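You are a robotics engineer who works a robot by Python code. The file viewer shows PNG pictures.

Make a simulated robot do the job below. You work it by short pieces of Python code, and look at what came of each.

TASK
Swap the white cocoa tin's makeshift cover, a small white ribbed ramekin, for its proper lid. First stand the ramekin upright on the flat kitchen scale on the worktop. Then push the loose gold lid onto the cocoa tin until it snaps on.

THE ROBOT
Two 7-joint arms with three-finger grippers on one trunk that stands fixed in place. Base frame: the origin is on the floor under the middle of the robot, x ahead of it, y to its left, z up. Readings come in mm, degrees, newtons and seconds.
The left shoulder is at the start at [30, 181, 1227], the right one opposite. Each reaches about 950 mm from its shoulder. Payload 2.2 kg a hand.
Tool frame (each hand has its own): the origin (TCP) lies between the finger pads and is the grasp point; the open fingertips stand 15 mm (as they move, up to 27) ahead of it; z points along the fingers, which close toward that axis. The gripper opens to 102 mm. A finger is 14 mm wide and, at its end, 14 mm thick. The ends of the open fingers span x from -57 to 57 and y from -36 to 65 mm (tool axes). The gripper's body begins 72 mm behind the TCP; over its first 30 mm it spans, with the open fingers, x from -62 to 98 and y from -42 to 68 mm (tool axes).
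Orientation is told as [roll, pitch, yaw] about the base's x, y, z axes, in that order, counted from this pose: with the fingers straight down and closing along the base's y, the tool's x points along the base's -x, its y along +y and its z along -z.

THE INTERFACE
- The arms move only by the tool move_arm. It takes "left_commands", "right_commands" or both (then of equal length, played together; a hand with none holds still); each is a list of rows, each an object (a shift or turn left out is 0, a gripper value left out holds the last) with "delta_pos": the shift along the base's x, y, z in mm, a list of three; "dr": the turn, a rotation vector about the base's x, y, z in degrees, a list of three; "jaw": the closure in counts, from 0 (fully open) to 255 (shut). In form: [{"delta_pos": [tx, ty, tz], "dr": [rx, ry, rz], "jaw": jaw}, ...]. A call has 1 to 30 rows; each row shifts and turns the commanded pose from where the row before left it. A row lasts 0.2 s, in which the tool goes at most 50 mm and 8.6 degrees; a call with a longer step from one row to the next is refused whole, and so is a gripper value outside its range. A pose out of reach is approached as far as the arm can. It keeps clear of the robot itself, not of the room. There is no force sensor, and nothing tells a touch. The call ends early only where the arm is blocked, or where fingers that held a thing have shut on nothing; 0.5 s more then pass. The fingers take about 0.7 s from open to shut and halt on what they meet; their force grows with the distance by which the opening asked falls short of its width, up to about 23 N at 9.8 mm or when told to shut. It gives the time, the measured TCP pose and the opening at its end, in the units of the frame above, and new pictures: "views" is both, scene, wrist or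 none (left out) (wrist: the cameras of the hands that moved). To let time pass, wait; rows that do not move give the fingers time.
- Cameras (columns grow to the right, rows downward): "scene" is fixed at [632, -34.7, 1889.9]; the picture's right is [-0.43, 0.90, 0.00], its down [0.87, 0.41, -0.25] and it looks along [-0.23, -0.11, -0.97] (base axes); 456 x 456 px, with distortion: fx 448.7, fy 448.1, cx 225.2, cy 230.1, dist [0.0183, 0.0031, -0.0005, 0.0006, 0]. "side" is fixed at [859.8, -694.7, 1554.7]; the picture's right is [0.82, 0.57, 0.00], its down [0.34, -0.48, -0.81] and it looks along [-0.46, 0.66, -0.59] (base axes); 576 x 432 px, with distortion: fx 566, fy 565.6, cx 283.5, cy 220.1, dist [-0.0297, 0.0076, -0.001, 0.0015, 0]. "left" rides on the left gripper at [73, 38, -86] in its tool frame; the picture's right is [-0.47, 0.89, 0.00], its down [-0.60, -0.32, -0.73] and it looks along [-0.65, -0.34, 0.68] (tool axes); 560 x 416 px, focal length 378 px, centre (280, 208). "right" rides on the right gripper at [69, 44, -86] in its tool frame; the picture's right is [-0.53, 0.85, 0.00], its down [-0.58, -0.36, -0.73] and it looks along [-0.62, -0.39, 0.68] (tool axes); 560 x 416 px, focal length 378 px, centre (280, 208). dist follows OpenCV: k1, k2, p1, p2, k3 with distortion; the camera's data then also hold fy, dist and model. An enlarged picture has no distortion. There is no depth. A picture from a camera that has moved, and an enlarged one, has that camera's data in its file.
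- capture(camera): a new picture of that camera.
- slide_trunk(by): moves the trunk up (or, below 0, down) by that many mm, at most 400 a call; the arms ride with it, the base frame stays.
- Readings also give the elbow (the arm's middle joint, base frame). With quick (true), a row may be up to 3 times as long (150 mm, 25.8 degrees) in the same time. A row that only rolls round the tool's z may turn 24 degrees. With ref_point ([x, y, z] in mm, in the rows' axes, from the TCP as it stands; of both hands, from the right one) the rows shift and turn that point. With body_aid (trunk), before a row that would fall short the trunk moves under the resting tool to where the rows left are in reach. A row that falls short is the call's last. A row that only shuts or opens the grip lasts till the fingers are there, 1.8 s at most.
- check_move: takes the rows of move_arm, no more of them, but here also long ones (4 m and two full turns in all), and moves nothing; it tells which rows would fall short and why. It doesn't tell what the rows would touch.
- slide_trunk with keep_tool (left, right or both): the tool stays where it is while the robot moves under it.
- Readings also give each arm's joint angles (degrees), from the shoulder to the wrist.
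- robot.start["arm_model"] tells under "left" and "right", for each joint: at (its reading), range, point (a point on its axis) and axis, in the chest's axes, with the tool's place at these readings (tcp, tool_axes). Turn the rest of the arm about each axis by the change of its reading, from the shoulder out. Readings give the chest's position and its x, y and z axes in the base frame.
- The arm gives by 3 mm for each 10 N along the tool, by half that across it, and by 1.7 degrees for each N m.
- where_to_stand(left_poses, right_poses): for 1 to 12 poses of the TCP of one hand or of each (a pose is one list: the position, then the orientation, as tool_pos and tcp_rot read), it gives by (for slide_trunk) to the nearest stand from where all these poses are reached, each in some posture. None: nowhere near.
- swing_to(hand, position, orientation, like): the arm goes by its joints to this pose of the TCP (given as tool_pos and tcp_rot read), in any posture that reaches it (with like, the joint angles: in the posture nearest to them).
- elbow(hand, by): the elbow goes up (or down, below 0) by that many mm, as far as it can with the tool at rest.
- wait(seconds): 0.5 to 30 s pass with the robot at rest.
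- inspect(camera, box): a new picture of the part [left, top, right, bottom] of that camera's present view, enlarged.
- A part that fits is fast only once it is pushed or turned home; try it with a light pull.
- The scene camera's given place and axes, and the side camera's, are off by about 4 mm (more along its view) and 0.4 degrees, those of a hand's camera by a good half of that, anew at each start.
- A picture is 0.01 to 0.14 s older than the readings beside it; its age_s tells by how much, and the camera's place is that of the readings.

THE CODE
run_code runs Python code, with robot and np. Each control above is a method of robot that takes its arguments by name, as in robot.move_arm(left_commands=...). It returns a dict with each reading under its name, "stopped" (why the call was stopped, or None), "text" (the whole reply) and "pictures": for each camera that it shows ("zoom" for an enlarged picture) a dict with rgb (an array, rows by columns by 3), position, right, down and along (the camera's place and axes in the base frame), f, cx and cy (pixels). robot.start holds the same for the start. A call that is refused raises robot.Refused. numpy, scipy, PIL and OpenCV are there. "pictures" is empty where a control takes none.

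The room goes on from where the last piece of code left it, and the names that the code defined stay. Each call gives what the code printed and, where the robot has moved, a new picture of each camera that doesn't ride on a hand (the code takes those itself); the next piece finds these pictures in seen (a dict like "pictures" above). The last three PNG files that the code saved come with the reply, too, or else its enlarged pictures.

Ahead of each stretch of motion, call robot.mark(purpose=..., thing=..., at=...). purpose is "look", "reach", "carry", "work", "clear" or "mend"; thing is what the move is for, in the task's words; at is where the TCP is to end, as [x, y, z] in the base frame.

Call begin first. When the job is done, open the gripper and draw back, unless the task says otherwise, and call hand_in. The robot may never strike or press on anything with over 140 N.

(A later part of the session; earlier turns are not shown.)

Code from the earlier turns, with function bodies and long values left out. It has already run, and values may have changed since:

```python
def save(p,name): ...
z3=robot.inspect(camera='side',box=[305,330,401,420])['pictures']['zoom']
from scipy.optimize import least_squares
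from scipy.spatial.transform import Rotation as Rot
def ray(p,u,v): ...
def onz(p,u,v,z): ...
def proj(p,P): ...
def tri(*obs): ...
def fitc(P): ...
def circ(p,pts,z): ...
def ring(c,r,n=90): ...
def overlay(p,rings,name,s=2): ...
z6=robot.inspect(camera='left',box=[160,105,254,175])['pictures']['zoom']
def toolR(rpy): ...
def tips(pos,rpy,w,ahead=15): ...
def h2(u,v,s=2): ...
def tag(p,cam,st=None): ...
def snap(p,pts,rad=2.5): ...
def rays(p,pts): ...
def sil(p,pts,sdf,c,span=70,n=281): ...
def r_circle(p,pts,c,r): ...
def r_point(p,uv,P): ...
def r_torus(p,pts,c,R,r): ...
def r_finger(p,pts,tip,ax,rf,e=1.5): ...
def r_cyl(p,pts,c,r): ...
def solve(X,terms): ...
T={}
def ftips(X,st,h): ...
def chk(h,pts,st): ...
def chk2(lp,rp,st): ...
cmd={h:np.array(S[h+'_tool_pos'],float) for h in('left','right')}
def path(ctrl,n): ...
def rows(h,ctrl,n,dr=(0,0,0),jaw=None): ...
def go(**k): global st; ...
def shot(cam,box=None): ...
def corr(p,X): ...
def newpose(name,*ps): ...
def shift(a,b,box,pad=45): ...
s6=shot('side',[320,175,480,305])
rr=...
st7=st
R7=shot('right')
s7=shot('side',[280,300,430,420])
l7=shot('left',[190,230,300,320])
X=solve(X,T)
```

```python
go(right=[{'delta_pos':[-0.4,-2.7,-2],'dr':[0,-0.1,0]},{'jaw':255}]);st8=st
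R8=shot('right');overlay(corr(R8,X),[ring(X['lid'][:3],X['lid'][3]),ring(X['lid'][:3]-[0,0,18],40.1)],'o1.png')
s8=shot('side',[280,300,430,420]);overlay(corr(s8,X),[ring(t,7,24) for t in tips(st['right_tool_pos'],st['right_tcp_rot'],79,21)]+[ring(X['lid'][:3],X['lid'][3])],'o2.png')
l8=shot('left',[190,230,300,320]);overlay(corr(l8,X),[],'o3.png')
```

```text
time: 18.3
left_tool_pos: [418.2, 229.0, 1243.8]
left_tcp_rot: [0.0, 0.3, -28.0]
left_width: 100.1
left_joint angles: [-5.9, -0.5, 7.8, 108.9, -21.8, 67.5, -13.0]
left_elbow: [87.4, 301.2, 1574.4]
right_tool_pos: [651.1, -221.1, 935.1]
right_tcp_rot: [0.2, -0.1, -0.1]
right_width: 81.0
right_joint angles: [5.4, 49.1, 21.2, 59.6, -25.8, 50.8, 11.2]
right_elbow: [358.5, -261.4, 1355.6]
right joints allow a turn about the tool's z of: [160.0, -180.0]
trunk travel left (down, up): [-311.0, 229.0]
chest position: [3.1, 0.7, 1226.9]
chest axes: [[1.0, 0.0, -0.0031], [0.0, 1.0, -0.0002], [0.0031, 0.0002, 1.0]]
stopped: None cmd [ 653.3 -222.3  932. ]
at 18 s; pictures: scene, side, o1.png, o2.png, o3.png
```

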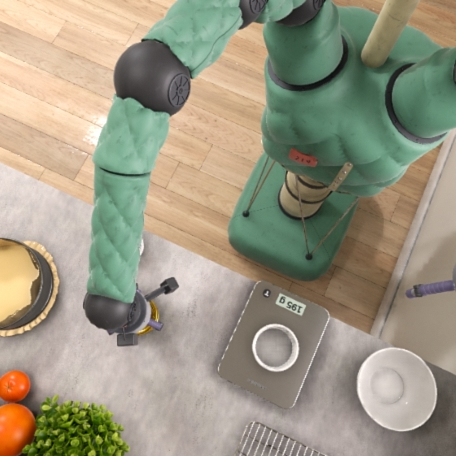

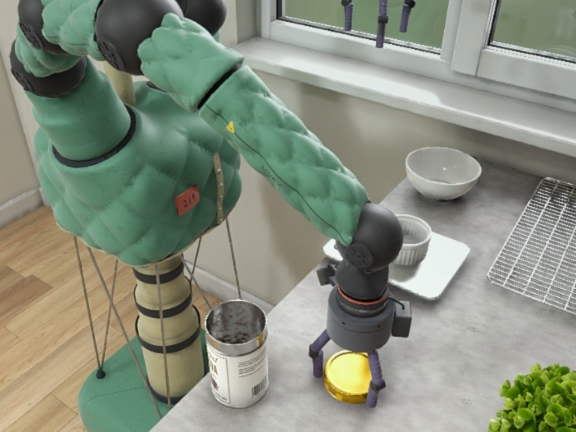

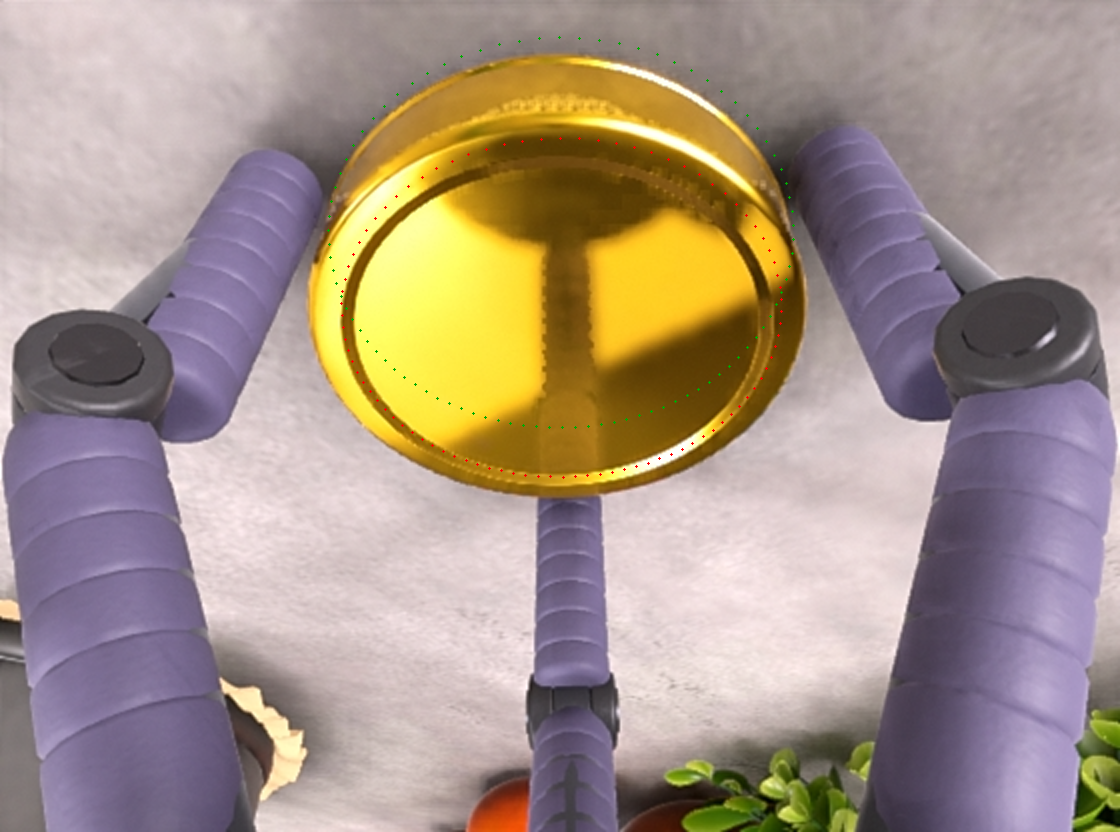

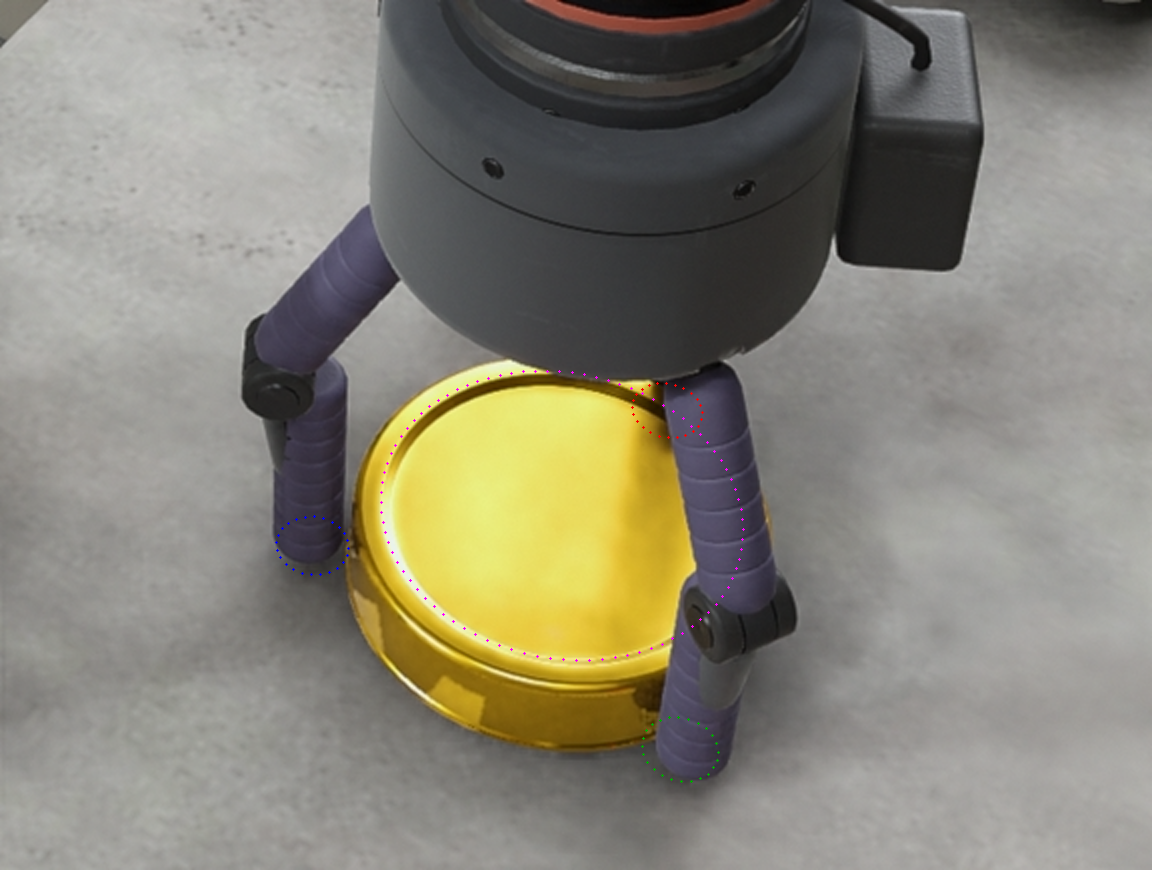

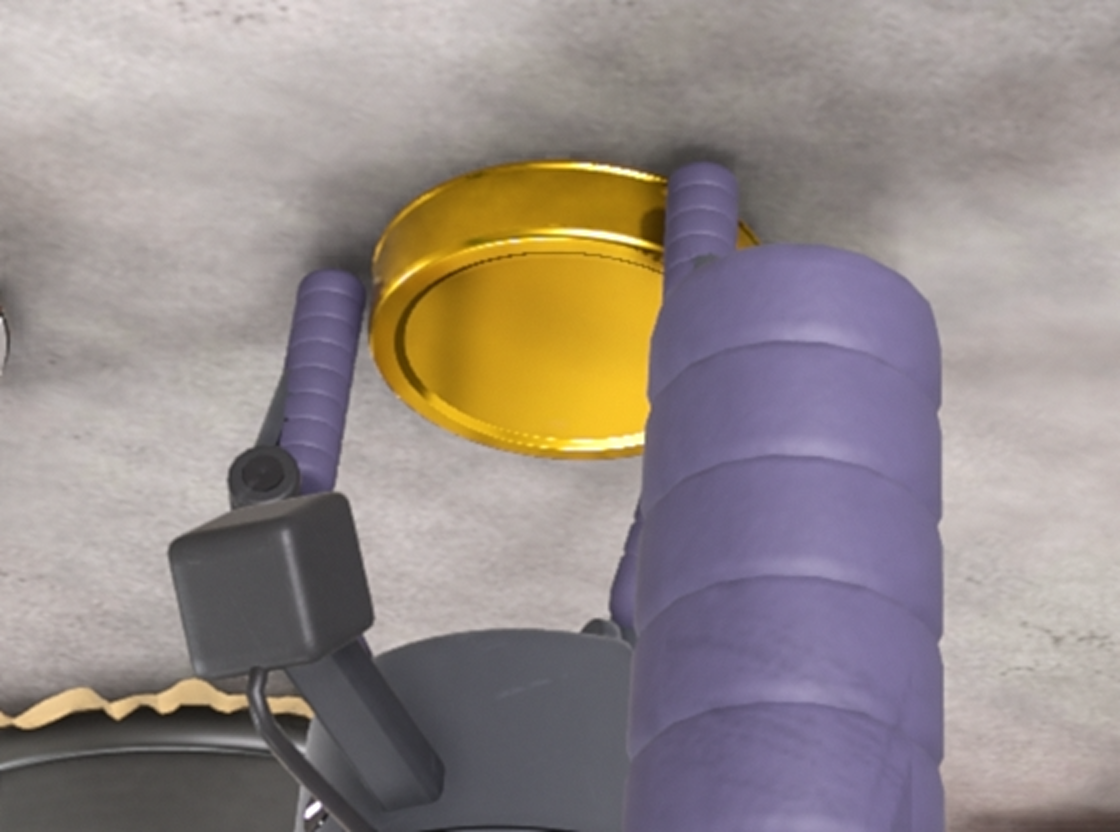

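```python
rr=rows('right',[[653.3,-222.3,1040],[645,-229,1125],[570,-288,1095],[530.5,-320,1095],[530.5,-320,1066]],10)
W=np.cumsum([r['delta_pos'] for r in rr],0)+cmd['right'];d=np.hypot(W[:,0]-530.5,W[:,1]+320)
print(np.c_[W,d,W[:,2]-22-1035.2])
assert np.all((d>125)|(W[:,2]-22-1035.2>8))
c=robot.check_move(right_commands=rr)['text'];assert 'every row' in c,c
robot.mark(purpose='carry',thing='loose gold lid',at=[528,-319,1050])
go(right=rr);st9=st
R9=shot('right');r9=shot('right',[130,0,430,250]);overlay(corr(r9,X),[ring(X['rim'][:3],X['rim'][3])],'o1.png')
s9=shot('side',[170,270,300,370]);overlay(corr(s9,X),[ring(X['rim'][:3],X['rim'][3]),ring(X['rim'][:3]+[0,0,8],40.1),ring(X['rim'][:3]+[0,0,26],34.6)],'o2.png')
l9=shot('left',[90,290,200,372]);overlay(corr(l9,X),[ring(X['rim'][:3],X['rim'][3]),ring(X['rim'][:3]+[0,0,8],40.1),ring(X['rim'][:3]+[0,0,26],34.6)],'o3.png')
```

```text
[[ 653.3 -222.3  939.7  156.9 -117.5]
 [ 652.9 -222.6  962.1  156.4  -95.1]
 [ 650.8 -224.3  996.8  153.7  -60.4]
 [ 644.1 -229.6 1035.3  145.1  -21.9]
 [ 628.6 -241.9 1069.1  125.4   11.9]
 [ 602.5 -262.5 1089.4   92.2   32.2]
 [ 572.  -286.8 1093.6   53.1   36.4]
 [ 545.4 -308.  1086.7   19.1   29.5]
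 [ 531.8 -319.  1073.5    1.7   16.3]
 [ 530.5 -320.  1066.     0.     8.8]]
time: 21.5
left_tool_pos: [418.3, 228.4, 1243.9]
left_tcp_rot: [0.0, 0.3, -28.0]
left_width: 100.1
left_joint angles: [-5.9, -0.4, 7.8, 108.8, -21.8, 67.6, -13.0]
left_elbow: [87.4, 301.2, 1574.4]
right_tool_pos: [527.2, -319.3, 1069.6]
right_tcp_rot: [0.0, 0.2, -0.1]
right_width: 81.0
right_joint angles: [12.0, 16.8, 24.8, 85.4, -25.4, 51.5, 3.8]
right_elbow: [231.9, -321.6, 1491.0]
right joints allow a turn about the tool's z of: [170.0, -170.0]
trunk travel left (down, up): [-311.0, 229.0]
chest position: [3.3, -0.4, 1225.7]
chest axes: [[1.0, 0.0, -0.0027], [0.0, 1.0, 0.0002], [0.0027, -0.0002, 1.0]]
stopped: None cmd [ 530.5 -320.  1066. ]
at 22 s; pictures: scene, side, o1.png, o2.png, o3.png
```

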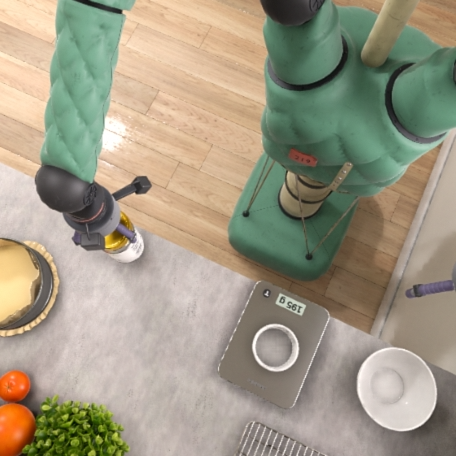

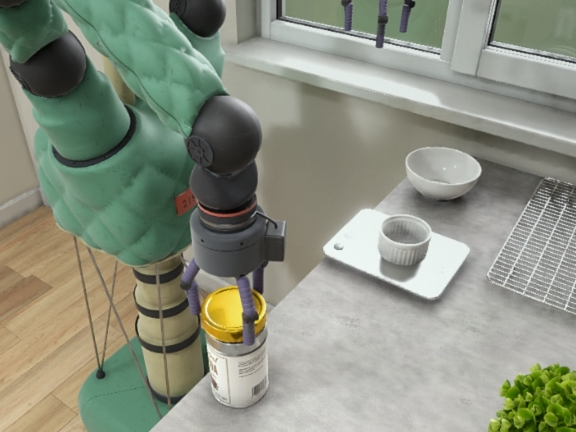

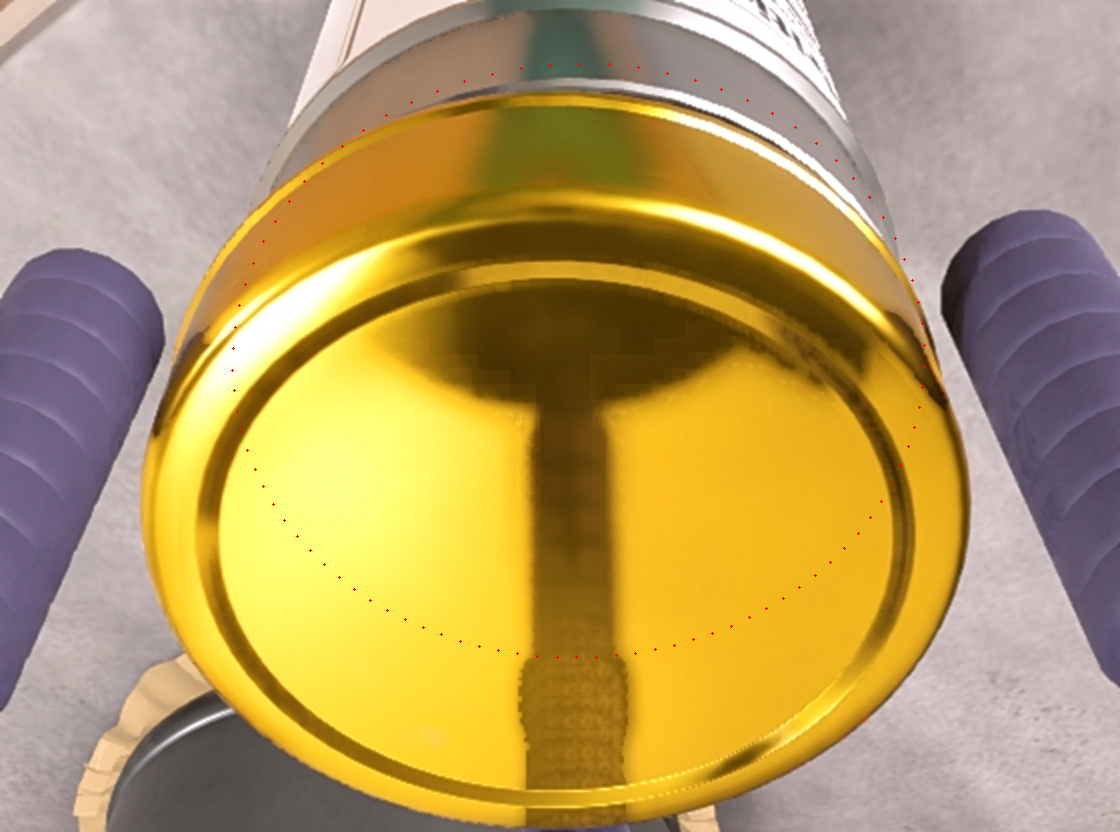

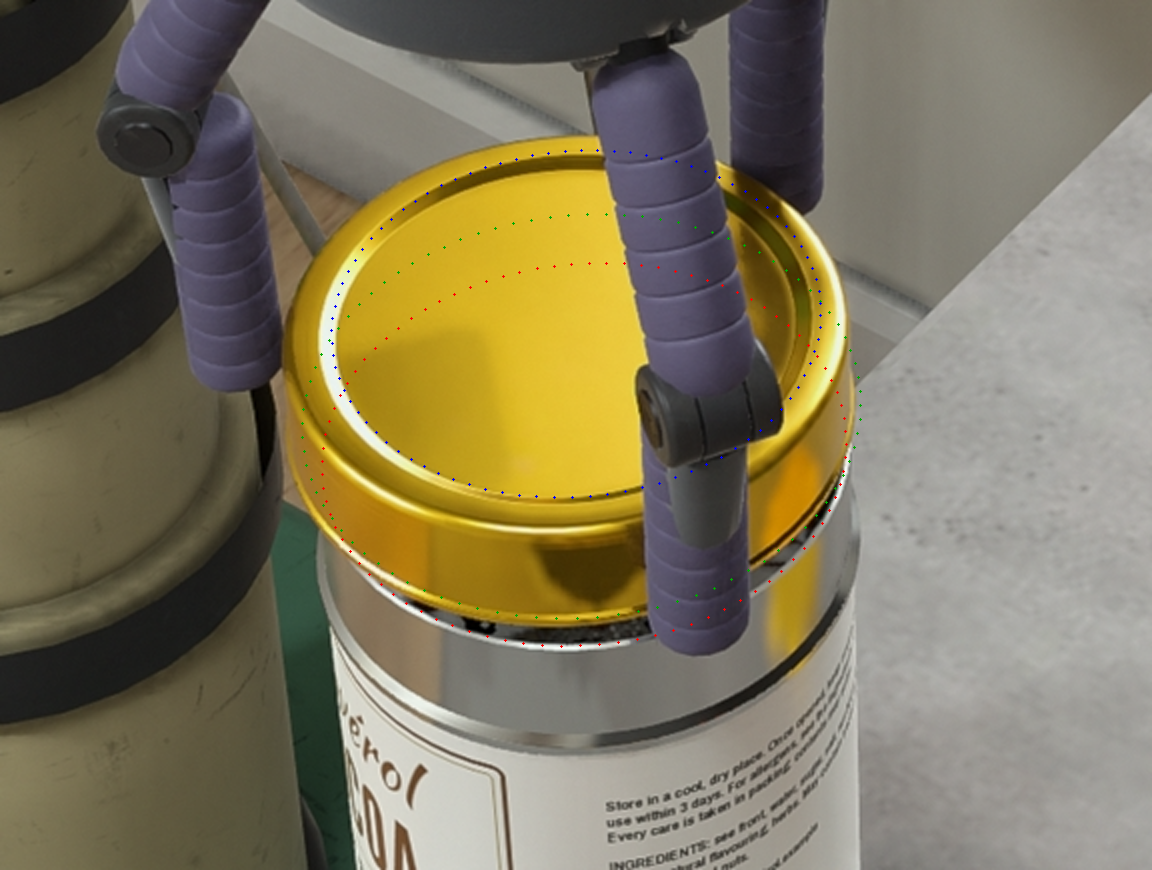

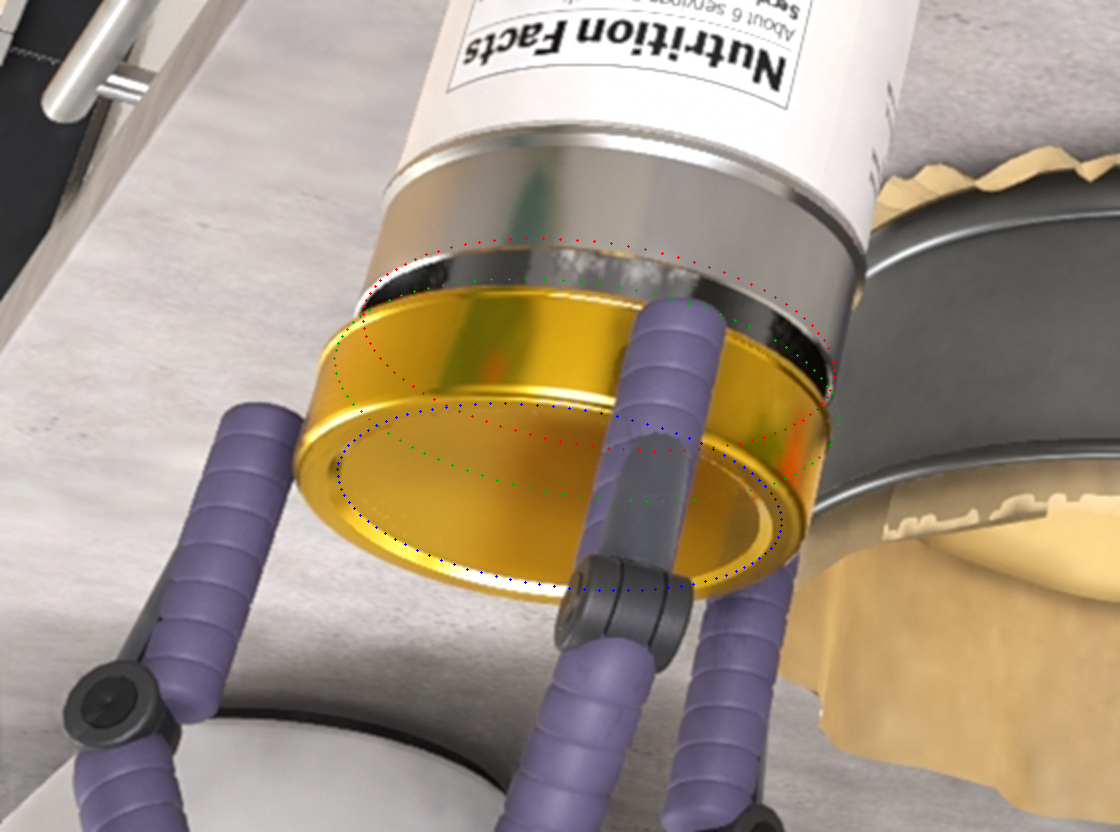

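```python
c9=shot('scene',[80,196,160,276]);overlay(corr(c9,X),[ring(X['rim'][:3],X['rim'][3]),ring(X['rim'][:3]+[0,0,8],40.1),ring(X['rim'][:3]+[0,0,26],34.6)],'o1.png')
newpose('p9',r9);newpose('p9l',l9)
def r_tcircle(p,pts,L,h,r):
    Rw=Rot.from_rotvec(np.radians([L[3],L[4],0])).as_matrix();q=dict(p)
    q['position']=Rw.T@(p['position']-L[:3])
    for k in('right','down','along'):q[k]=Rw.T@p[k]
    return r_circle(q,pts,np.array([0,0,h]),r)
def r_tsolid(p,pts,L,R,r=3):
    Rw=Rot.from_rotvec(np.radians([L[3],L[4],0])).as_matrix();q=dict(p)
    q['position']=Rw.T@(p['position']-L[:3])
    for k in('right','down','along'):q[k]=Rw.T@p[k]
    return r_torus(q,pts,np.array([0,0,18-r]),R-r,r)
X['L9']=np.array([528,-319,1043,0,0.]);X['lo']=np.array([39.8])
sn=lambda p,pts,r=1.5:snap(p,[h2(*x) for x in pts],r)
for j,(p,pts) in enumerate([(r9,[(190,305),(250,212),(340,146),(440,106),(560,92),(680,106),(780,152),(870,225),(920,315)]),(s9,[(297,495),(340,556),(410,600),(490,622),(570,627),(630,618),(790,549),(835,490)]),(l9,[(335,333),(390,302),(470,286),(560,288),(620,296),(740,336),(800,377)])]):
    T[f'L9b{j}']=lambda X,p=p,q=sn(p,pts):r_tcircle(corr(p,X),q,X['L9'],0,X['lidb'][1])/.4
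for j,(p,pts) in enumerate([(r9,[(196,530),(225,420),(320,322),(440,272),(560,260),(680,279),(860,398),(914,520),(880,640),(770,750),(560,808),(350,752),(230,642)]),(s9,[(319,345),(345,268),(430,194),(520,161),(590,154),(760,206),(812,300),(345,420),(400,470)])]):
    T[f'L9t{j}']=lambda X,p=p,q=sn(p,pts):r_tcircle(corr(p,X),q,X['L9'],X['lid'][2]-X['lidb'][0],X['lid'][3])/.4
for j,(p,pts) in enumerate([(r9,[(142,510),(160,610),(260,738),(400,808),(760,783),(880,700),(950,600),(970,500)]),(s9,[(283,340),(310,262),(390,187),(480,148),(570,135),(800,211),(838,268)]),(l9,[(295,470),(330,527),(420,575),(520,599),(760,577)])]):
    T[f'L9s{j}']=lambda X,p=p,q=sn(p,pts):r_tsolid(corr(p,X),q,X['L9'],X['lo'][0])/.4
for j,(p,pts) in enumerate([(r9,[(480,89),(570,80),(660,88),(740,116),(800,154)]),(s9,[(385,599),(450,630),(540,646),(620,641),(770,581),(820,530)]),(l9,[(360,306),(385,277),(440,255),(530,246),(620,253),(700,274),(780,314),(822,355),(830,385)])]):
    T[f'rim9{j}']=lambda X,p=p,q=np.array([h2(*x) for x in pts]):r_circle(corr(p,X),q,X['rim'][:3],X['rim'][3])/.4
X['bead']=np.array([39.3])
for j,(p,pts) in enumerate([(r9,[(322,25),(296,102),(812,25),(838,100)]),(s9,[(338,700),(354,840),(858,680),(860,840)]),(l9,[(437,30),(410,125),(912,30),(885,165)])]):
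    T[f'cyl9{j}']=lambda X,p=p,q=sn(p,pts,2):r_cyl(corr(p,X),q,X['rim'],X['bead'][0])/.4
import io,contextlib
b=io.StringIO()
with contextlib.redirect_stdout(b): X=solve(X,T)
ls=b.getvalue().splitlines();print('\n'.join(l for l in ls[:-1] if l.split()[0] in('rim','L9','lo','p9','p9l','lid','lidb','bead')));print(ls[-1][-330:])
print('lid minus rim',X['L9'][:3]-X['rim'][:3])
L=X['L9'];overlay(corr(c9,X),[ring(X['rim'][:3],X['rim'][3]),ring(L[:3],X['lidb'][1]),ring(L[:3]+[0,0,18],34.6)],'o2.png')
```

```text
lid [650.96, -219.79, 928.62, 34.71] +- [0.4, 0.4, 1.1, 0.1]
rim [529.06, -318.79, 1035.69, 37.99] +- [0.3, 0.3, 1.0, 0.1]
lidb [910.89, 40.58] +- [1.1, 0.2]
p9 [-0.28, 0.88, -0.32, 0.02, 0.02, 0.0] +- [0.4, 0.3, 0.4, 0.1, 0.1, 0.1]
p9l [0.13, 0.15, -0.22, 0.05, 0.03, 0.04] +- [0.5, 0.6, 0.6, 0.1, 0.1, 0.1]
L9 [528.58, -320.28, 1043.63, 0.06, 0.23] +- [0.3, 0.3, 1.0, 0.2, 0.3]
lo [40.41] +- [0.2]
bead [38.88] +- [0.1]
 'tipc1': 1.0, 'pr_p7': 0.7, 'lid_R7': 0.7, 'tipd0': 0.7, 'tipd1': 0.2, 'lidb0': 0.6, 'lidb1': 0.8, 'lidb2': 0.3, 'pr_p9': 0.7, 'pr_p9l': 0.4, 'L9b0': 0.6, 'L9b1': 0.8, 'L9b2': 0.7, 'L9t0': 0.5, 'L9t1': 0.7, 'L9s0': 0.4, 'L9s1': 0.4, 'L9s2': 0.1, 'rim90': 0.2, 'rim91': 1.1, 'rim92': 0.5, 'cyl90': 0.3, 'cyl91': 0.2, 'cyl92': 0.3}
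lid minus rim [-0.5 -1.5  7.9]
at 22 s; pictures: o1.png, o2.png
```

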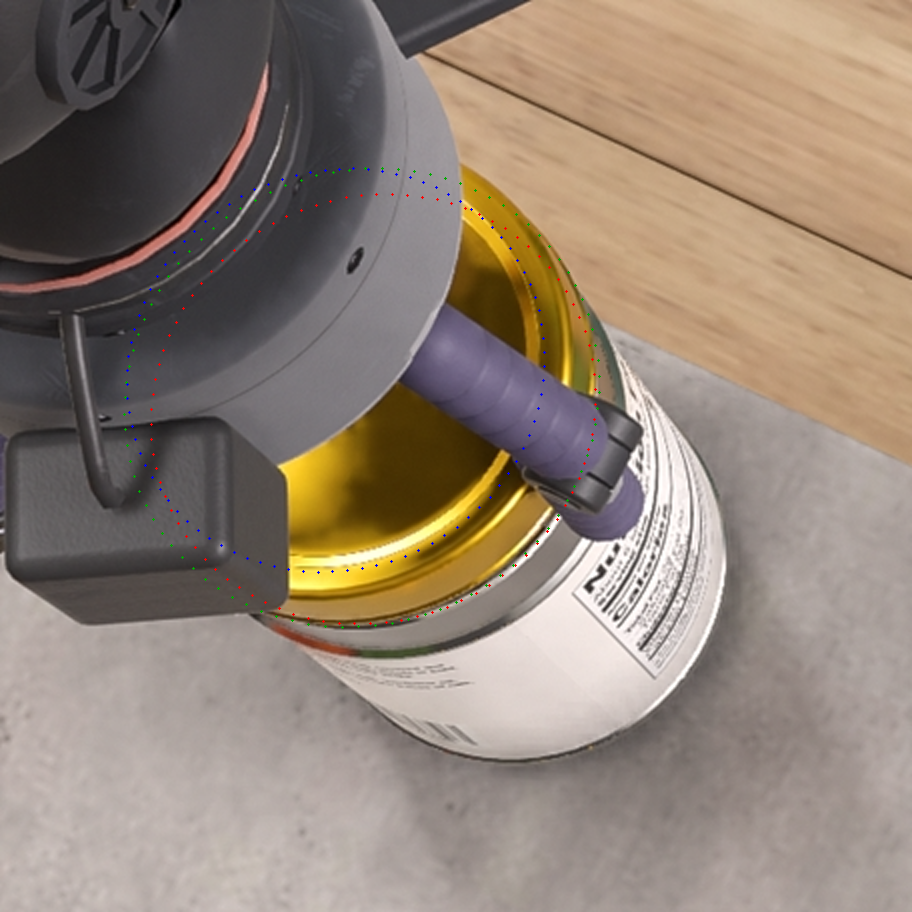

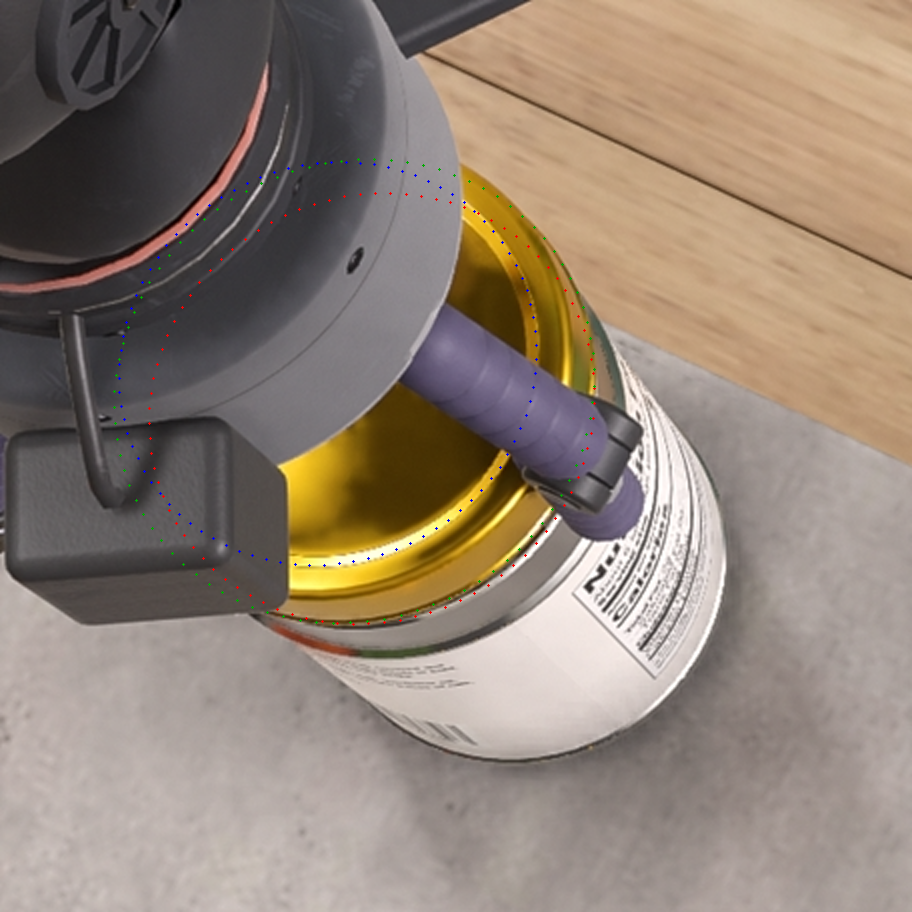

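```python
go(right=[{'delta_pos':[0.4,1.2,-2.5],'dr':[0,-0.15,0]},{'delta_pos':[0.1,0.3,-3.5]},{'delta_pos':[0,0,-4]},{'delta_pos':[0,0,-4]}]);st10=st
def look():
    global rN,sN,lN,cN
    rN=shot('right',[130,0,430,250]);sN=shot('side',[170,270,300,370]);lN=shot('left',[90,290,200,372]);cN=shot('scene',[80,196,160,276])
    for k in('position','right','down','along','tp','tr'): lN[k]=l9[k]
    lN['pose']='p9l'
    rg=[ring(X['rim'][:3]-[0,0,d],X['lidb'][1]) for d in(5,10,15)]
    overlay(corr(rN,X),[],'o1.png');overlay(corr(sN,X),rg,'o2.png');overlay(corr(lN,X),rg,'o3.png')
    try:
        print('tin shift px side',shift(s9,sN,(290,385,420,425),8),'left',shift(l9,lN,(225,10,410,55),8))
    except Exception as e: print(e)
look()
```

```text
time: 22.7
left_tool_pos: [416.7, 230.3, 1243.8]
left_tcp_rot: [0.0, 0.3, -28.0]
left_width: 100.1
left_joint angles: [-5.8, -0.3, 7.8, 108.8, -21.8, 67.5, -13.1]
left_elbow: [91.4, 303.5, 1574.2]
right_tool_pos: [529.4, -317.3, 1060.7]
right_tcp_rot: [-0.2, -0.4, -0.1]
right_width: 81.7
right_joint angles: [12.0, 17.5, 25.4, 85.3, -26.0, 50.1, 4.5]
right_elbow: [238.9, -324.5, 1486.4]
right joints allow a turn about the tool's z of: [170.0, -170.0]
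trunk travel left (down, up): [-311.0, 229.0]
chest position: [1.0, -0.0, 1226.4]
chest axes: [[1.0, -0.0001, -0.0015], [0.0001, 1.0, -0.0003], [0.0015, 0.0003, 1.0]]
stopped: None cmd [ 531.  -318.5 1052. ]
tin shift px side (array([0.1, 0.2]), np.float32(0.98368794)) left (array([ 2.2, -0. ]), np.float32(0.98757845))
at 23 s; pictures: scene, side, o1.png, o2.png, o3.png
```

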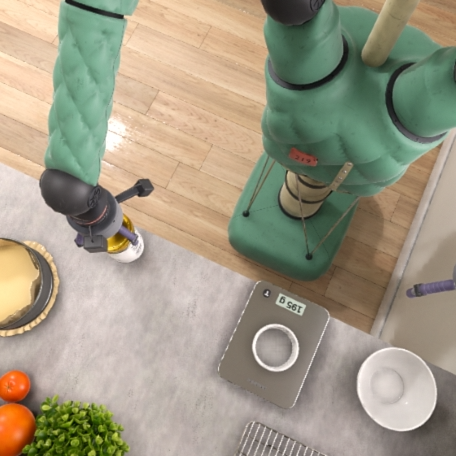

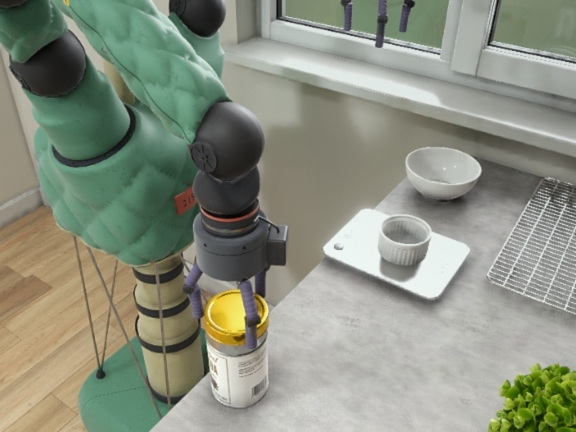

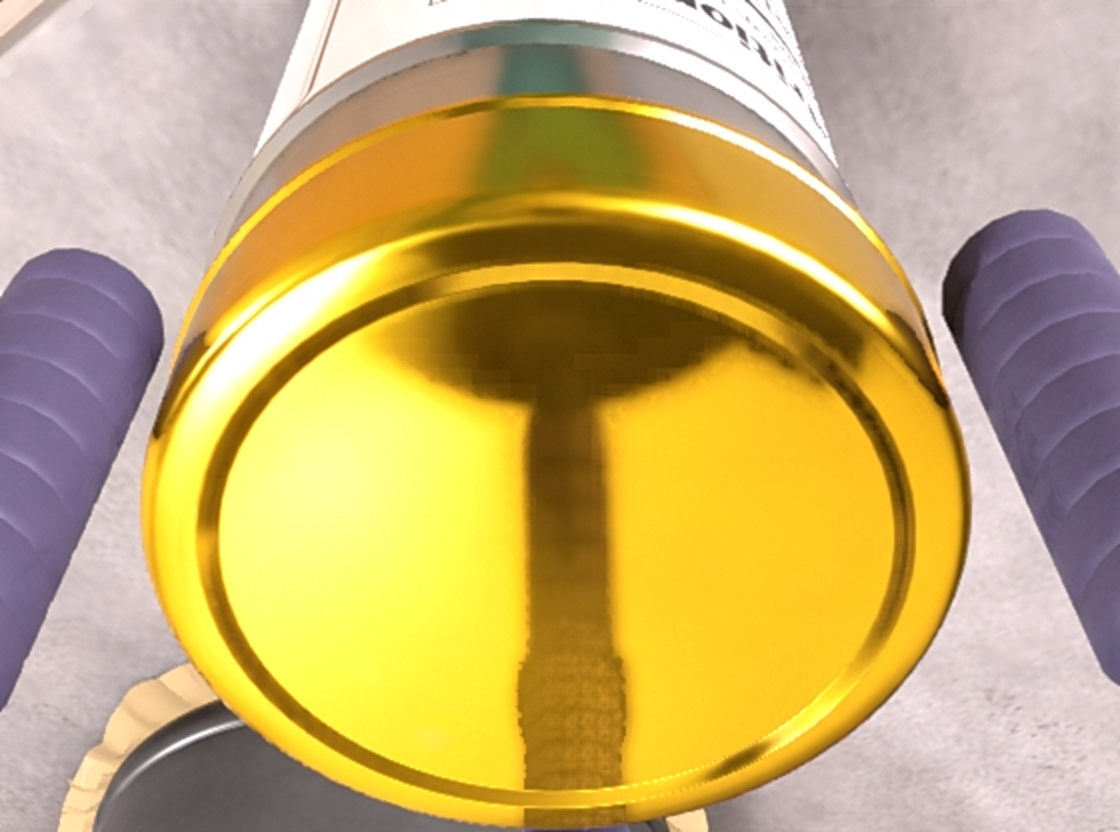

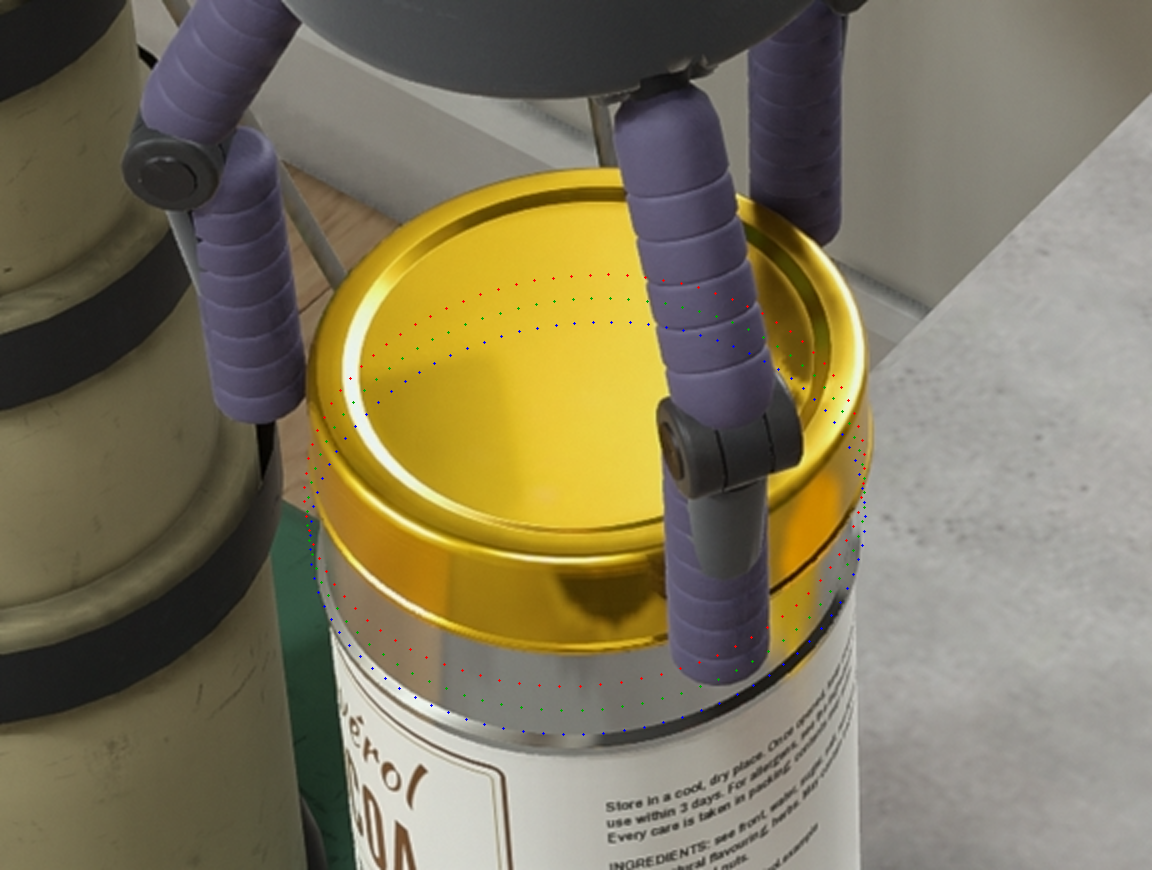

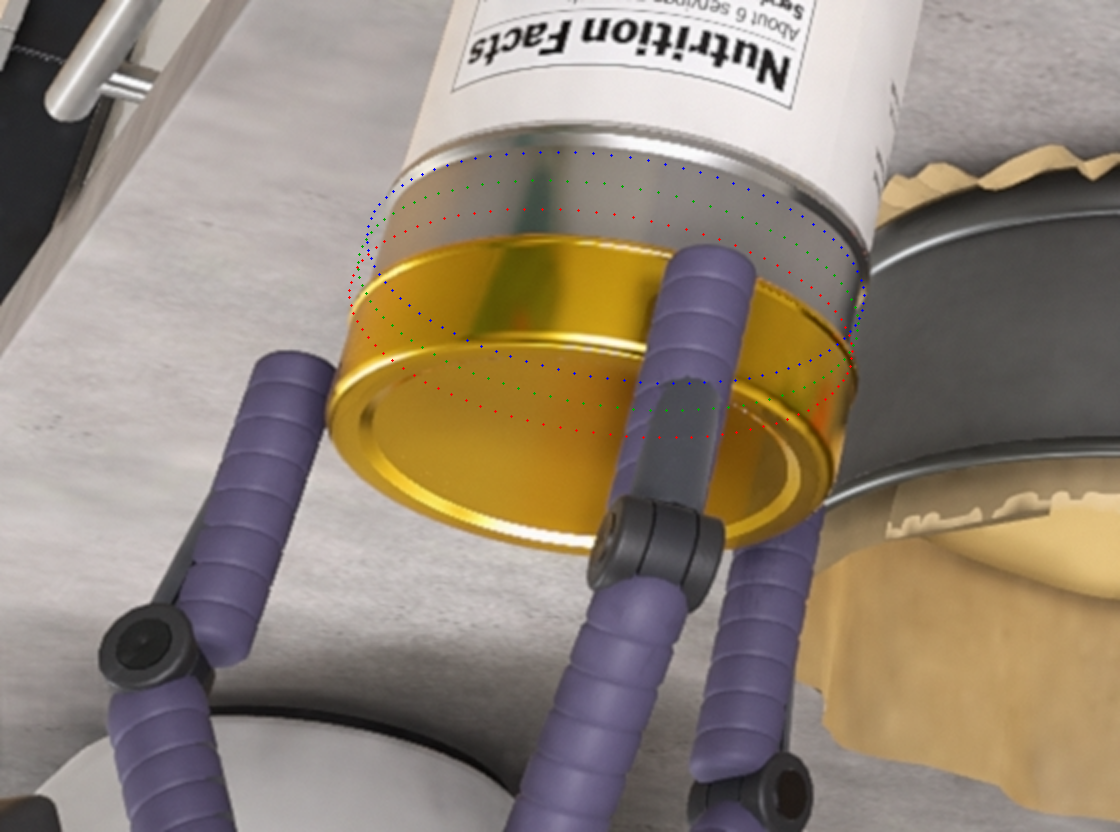

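```python
PB={'r':[(190,305),(250,212),(340,146),(440,106),(560,92),(680,106),(780,152),(870,225),(920,315)],'s':[(297,495),(340,556),(410,600),(490,622),(570,627),(630,618),(790,549),(835,490)],'l':[(335,333),(390,302),(470,286),(560,288),(620,296),(740,336),(800,377)]}
PTp={'r':[(196,530),(225,420),(320,322),(440,272),(560,260),(680,279),(860,398),(914,520),(880,640),(770,750),(560,808),(350,752),(230,642)],'s':[(319,345),(345,268),(430,194),(520,161),(590,154),(760,206),(812,300),(345,420),(400,470)]}
PS={'r':[(142,510),(160,610),(260,738),(400,808),(760,783),(880,700),(950,600),(970,500)],'s':[(283,340),(310,262),(390,187),(480,148),(570,135),(800,211),(838,268)],'l':[(295,470),(330,527),(420,575),(520,599),(760,577)]}
def lidmove():
    # displacement of lid since pose 9, from the side and left pictures (left camera's own sway taken out)
    ds,c1=shift(s9,sN,(150,90,300,270),85);dl,c2=shift(l9,lN,(160,175,290,290),110)
    bg,c3=shift(l9,lN,(450,70,545,130),12)
    P=X['L9'][:3]+[0,0,16];a=corr(s9,X);b=corr(l9,X)
    Ps=onz(a,225,180,P[2]);Pl=onz(b,225,232,P[2])
    f=lambda d:np.r_[proj(a,Ps+d)[0]-proj(a,Ps)[0]-ds,proj(b,Pl+d)[0]-proj(b,Pl)[0]-(dl-bg)]
    s=least_squares(f,np.zeros(3));print('match',c1,c2,c3,'res',s.fun,'bg',bg)
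    return X['L9'][:3]+s.x-X['rim'][:3]
print('lid minus rim',lidmove())
def tin_in_wrist(p,pts):
    p=dict(p);p['tp']=r9['tp'];p['tr']=r9['tr'];p['pose']='p9'
    for k in('position','right','down','along'):p[k]=r9[k]
    return p
q=sn(rN,[(296,25),(264,125),(795,25),(825,115)],2)
p=corr(tin_in_wrist(rN,q),X);r=r_cyl(p,q,X['rim'],X['bead'][0]);print('wrist: tin moved left by',(r[:2].mean()-r[2:].mean())/2)
o=lidmove()+X['rim'][:3]
overlay(corr(cN,X),[ring(X['rim'][:3],X['rim'][3]),ring(o,X['lidb'][1]),ring(o+[0,0,17.7],34.7)],'o1.png')
overlay(corr(sN,X),[ring(X['rim'][:3],X['rim'][3]),ring(o,X['lidb'][1]),ring(o+[0,0,17.7],34.7)],'o2.png')
```

```text
match 0.982725 0.9050881 0.9951515 res [-0.1 -0.1  0.2 -0. ] bg [ 1.7 -0.9]
lid minus rim [0.8 1.5 0.3]
wrist: tin moved left by 2.606016427163178
match 0.982725 0.9050881 0.9951515 res [-0.1 -0.1  0.2 -0. ] bg [ 1.7 -0.9]
at 23 s; pictures: o1.png, o2.png
```

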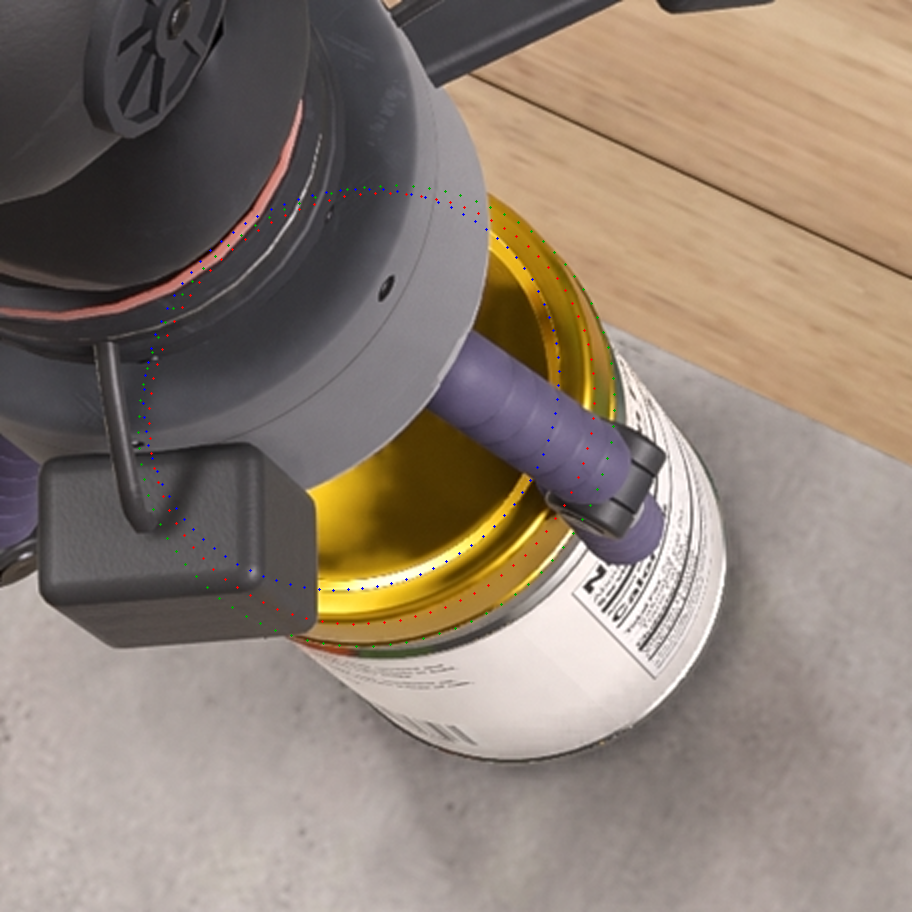

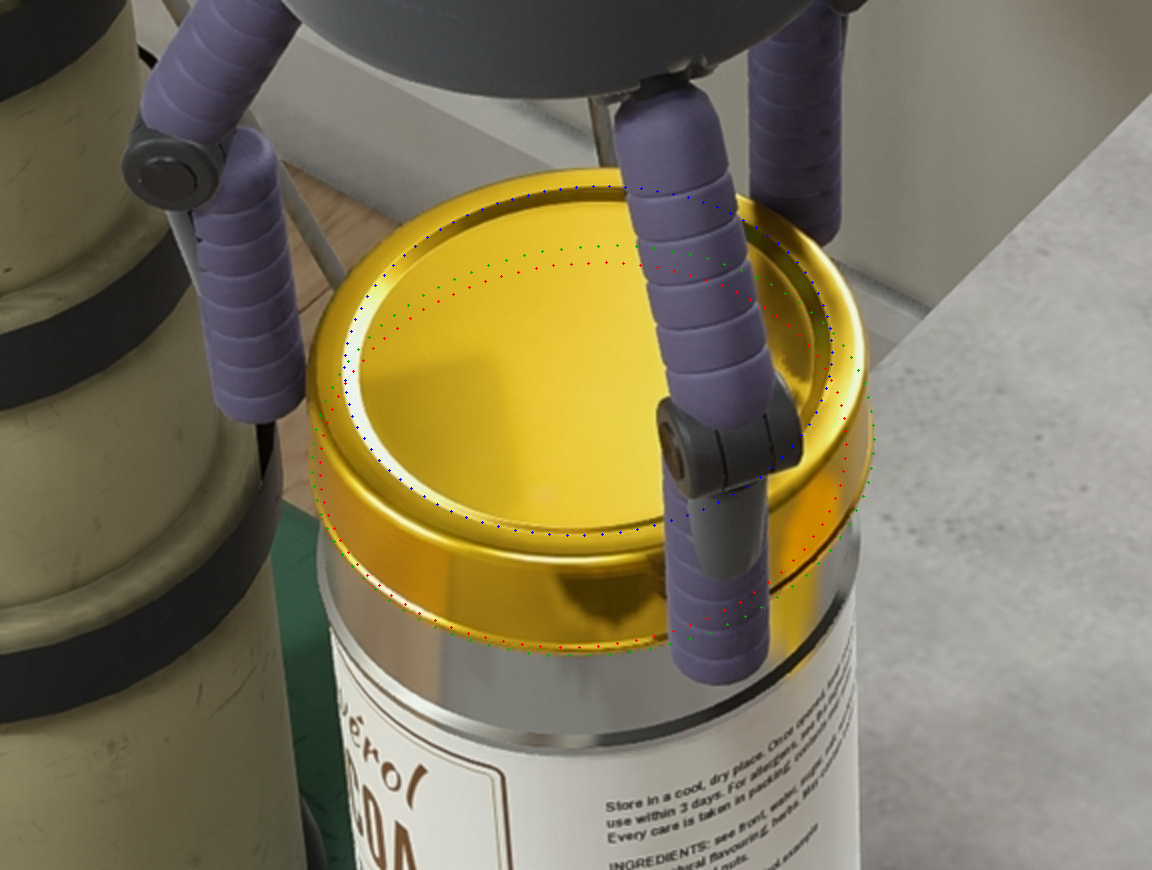

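```python
robot.mark(purpose='mend',thing='loose gold lid',at=[528,-319,1062])
go(right=[{'delta_pos':[0,0,4]},{'delta_pos':[-0.3,-0.6,3]},{'delta_pos':[-0.4,-0.9,0]}]);st11=st
look();print('lid minus rim',lidmove())
```

```text
time: 23.5
left_tool_pos: [419.5, 229.7, 1243.7]
left_tcp_rot: [0.0, 0.3, -28.0]
left_width: 100.1
left_joint angles: [-5.9, -0.3, 7.8, 108.8, -21.8, 67.6, -13.0]
left_elbow: [88.3, 302.9, 1575.3]
right_tool_pos: [528.7, -317.8, 1061.5]
right_tcp_rot: [0.3, -0.2, -0.1]
right_width: 81.2
right_joint angles: [12.2, 17.1, 25.3, 85.5, -25.4, 50.2, 3.9]
right_elbow: [237.4, -325.4, 1483.4]
right joints allow a turn about the tool's z of: [170.0, -170.0]
trunk travel left (down, up): [-311.0, 229.0]
chest position: [3.9, -0.5, 1225.6]
chest axes: [[1.0, 0.0001, -0.0027], [-0.0001, 1.0, 0.0003], [0.0027, -0.0003, 1.0]]
stopped: None cmd [ 530.3 -320.  1059. ]
tin shift px side (array([0.2, 0.1]), np.float32(0.9750904)) left (array([-0.9,  0.1]), np.float32(0.995858))
match 0.9707035 0.9248093 0.9983018 res [-0.8 -0.3  0.9 -0.1] bg [-0.8  0.1]
lid minus rim [0.9 0.7 1.2]
at 23 s; pictures: scene, side, o1.png, o2.png, o3.png
```

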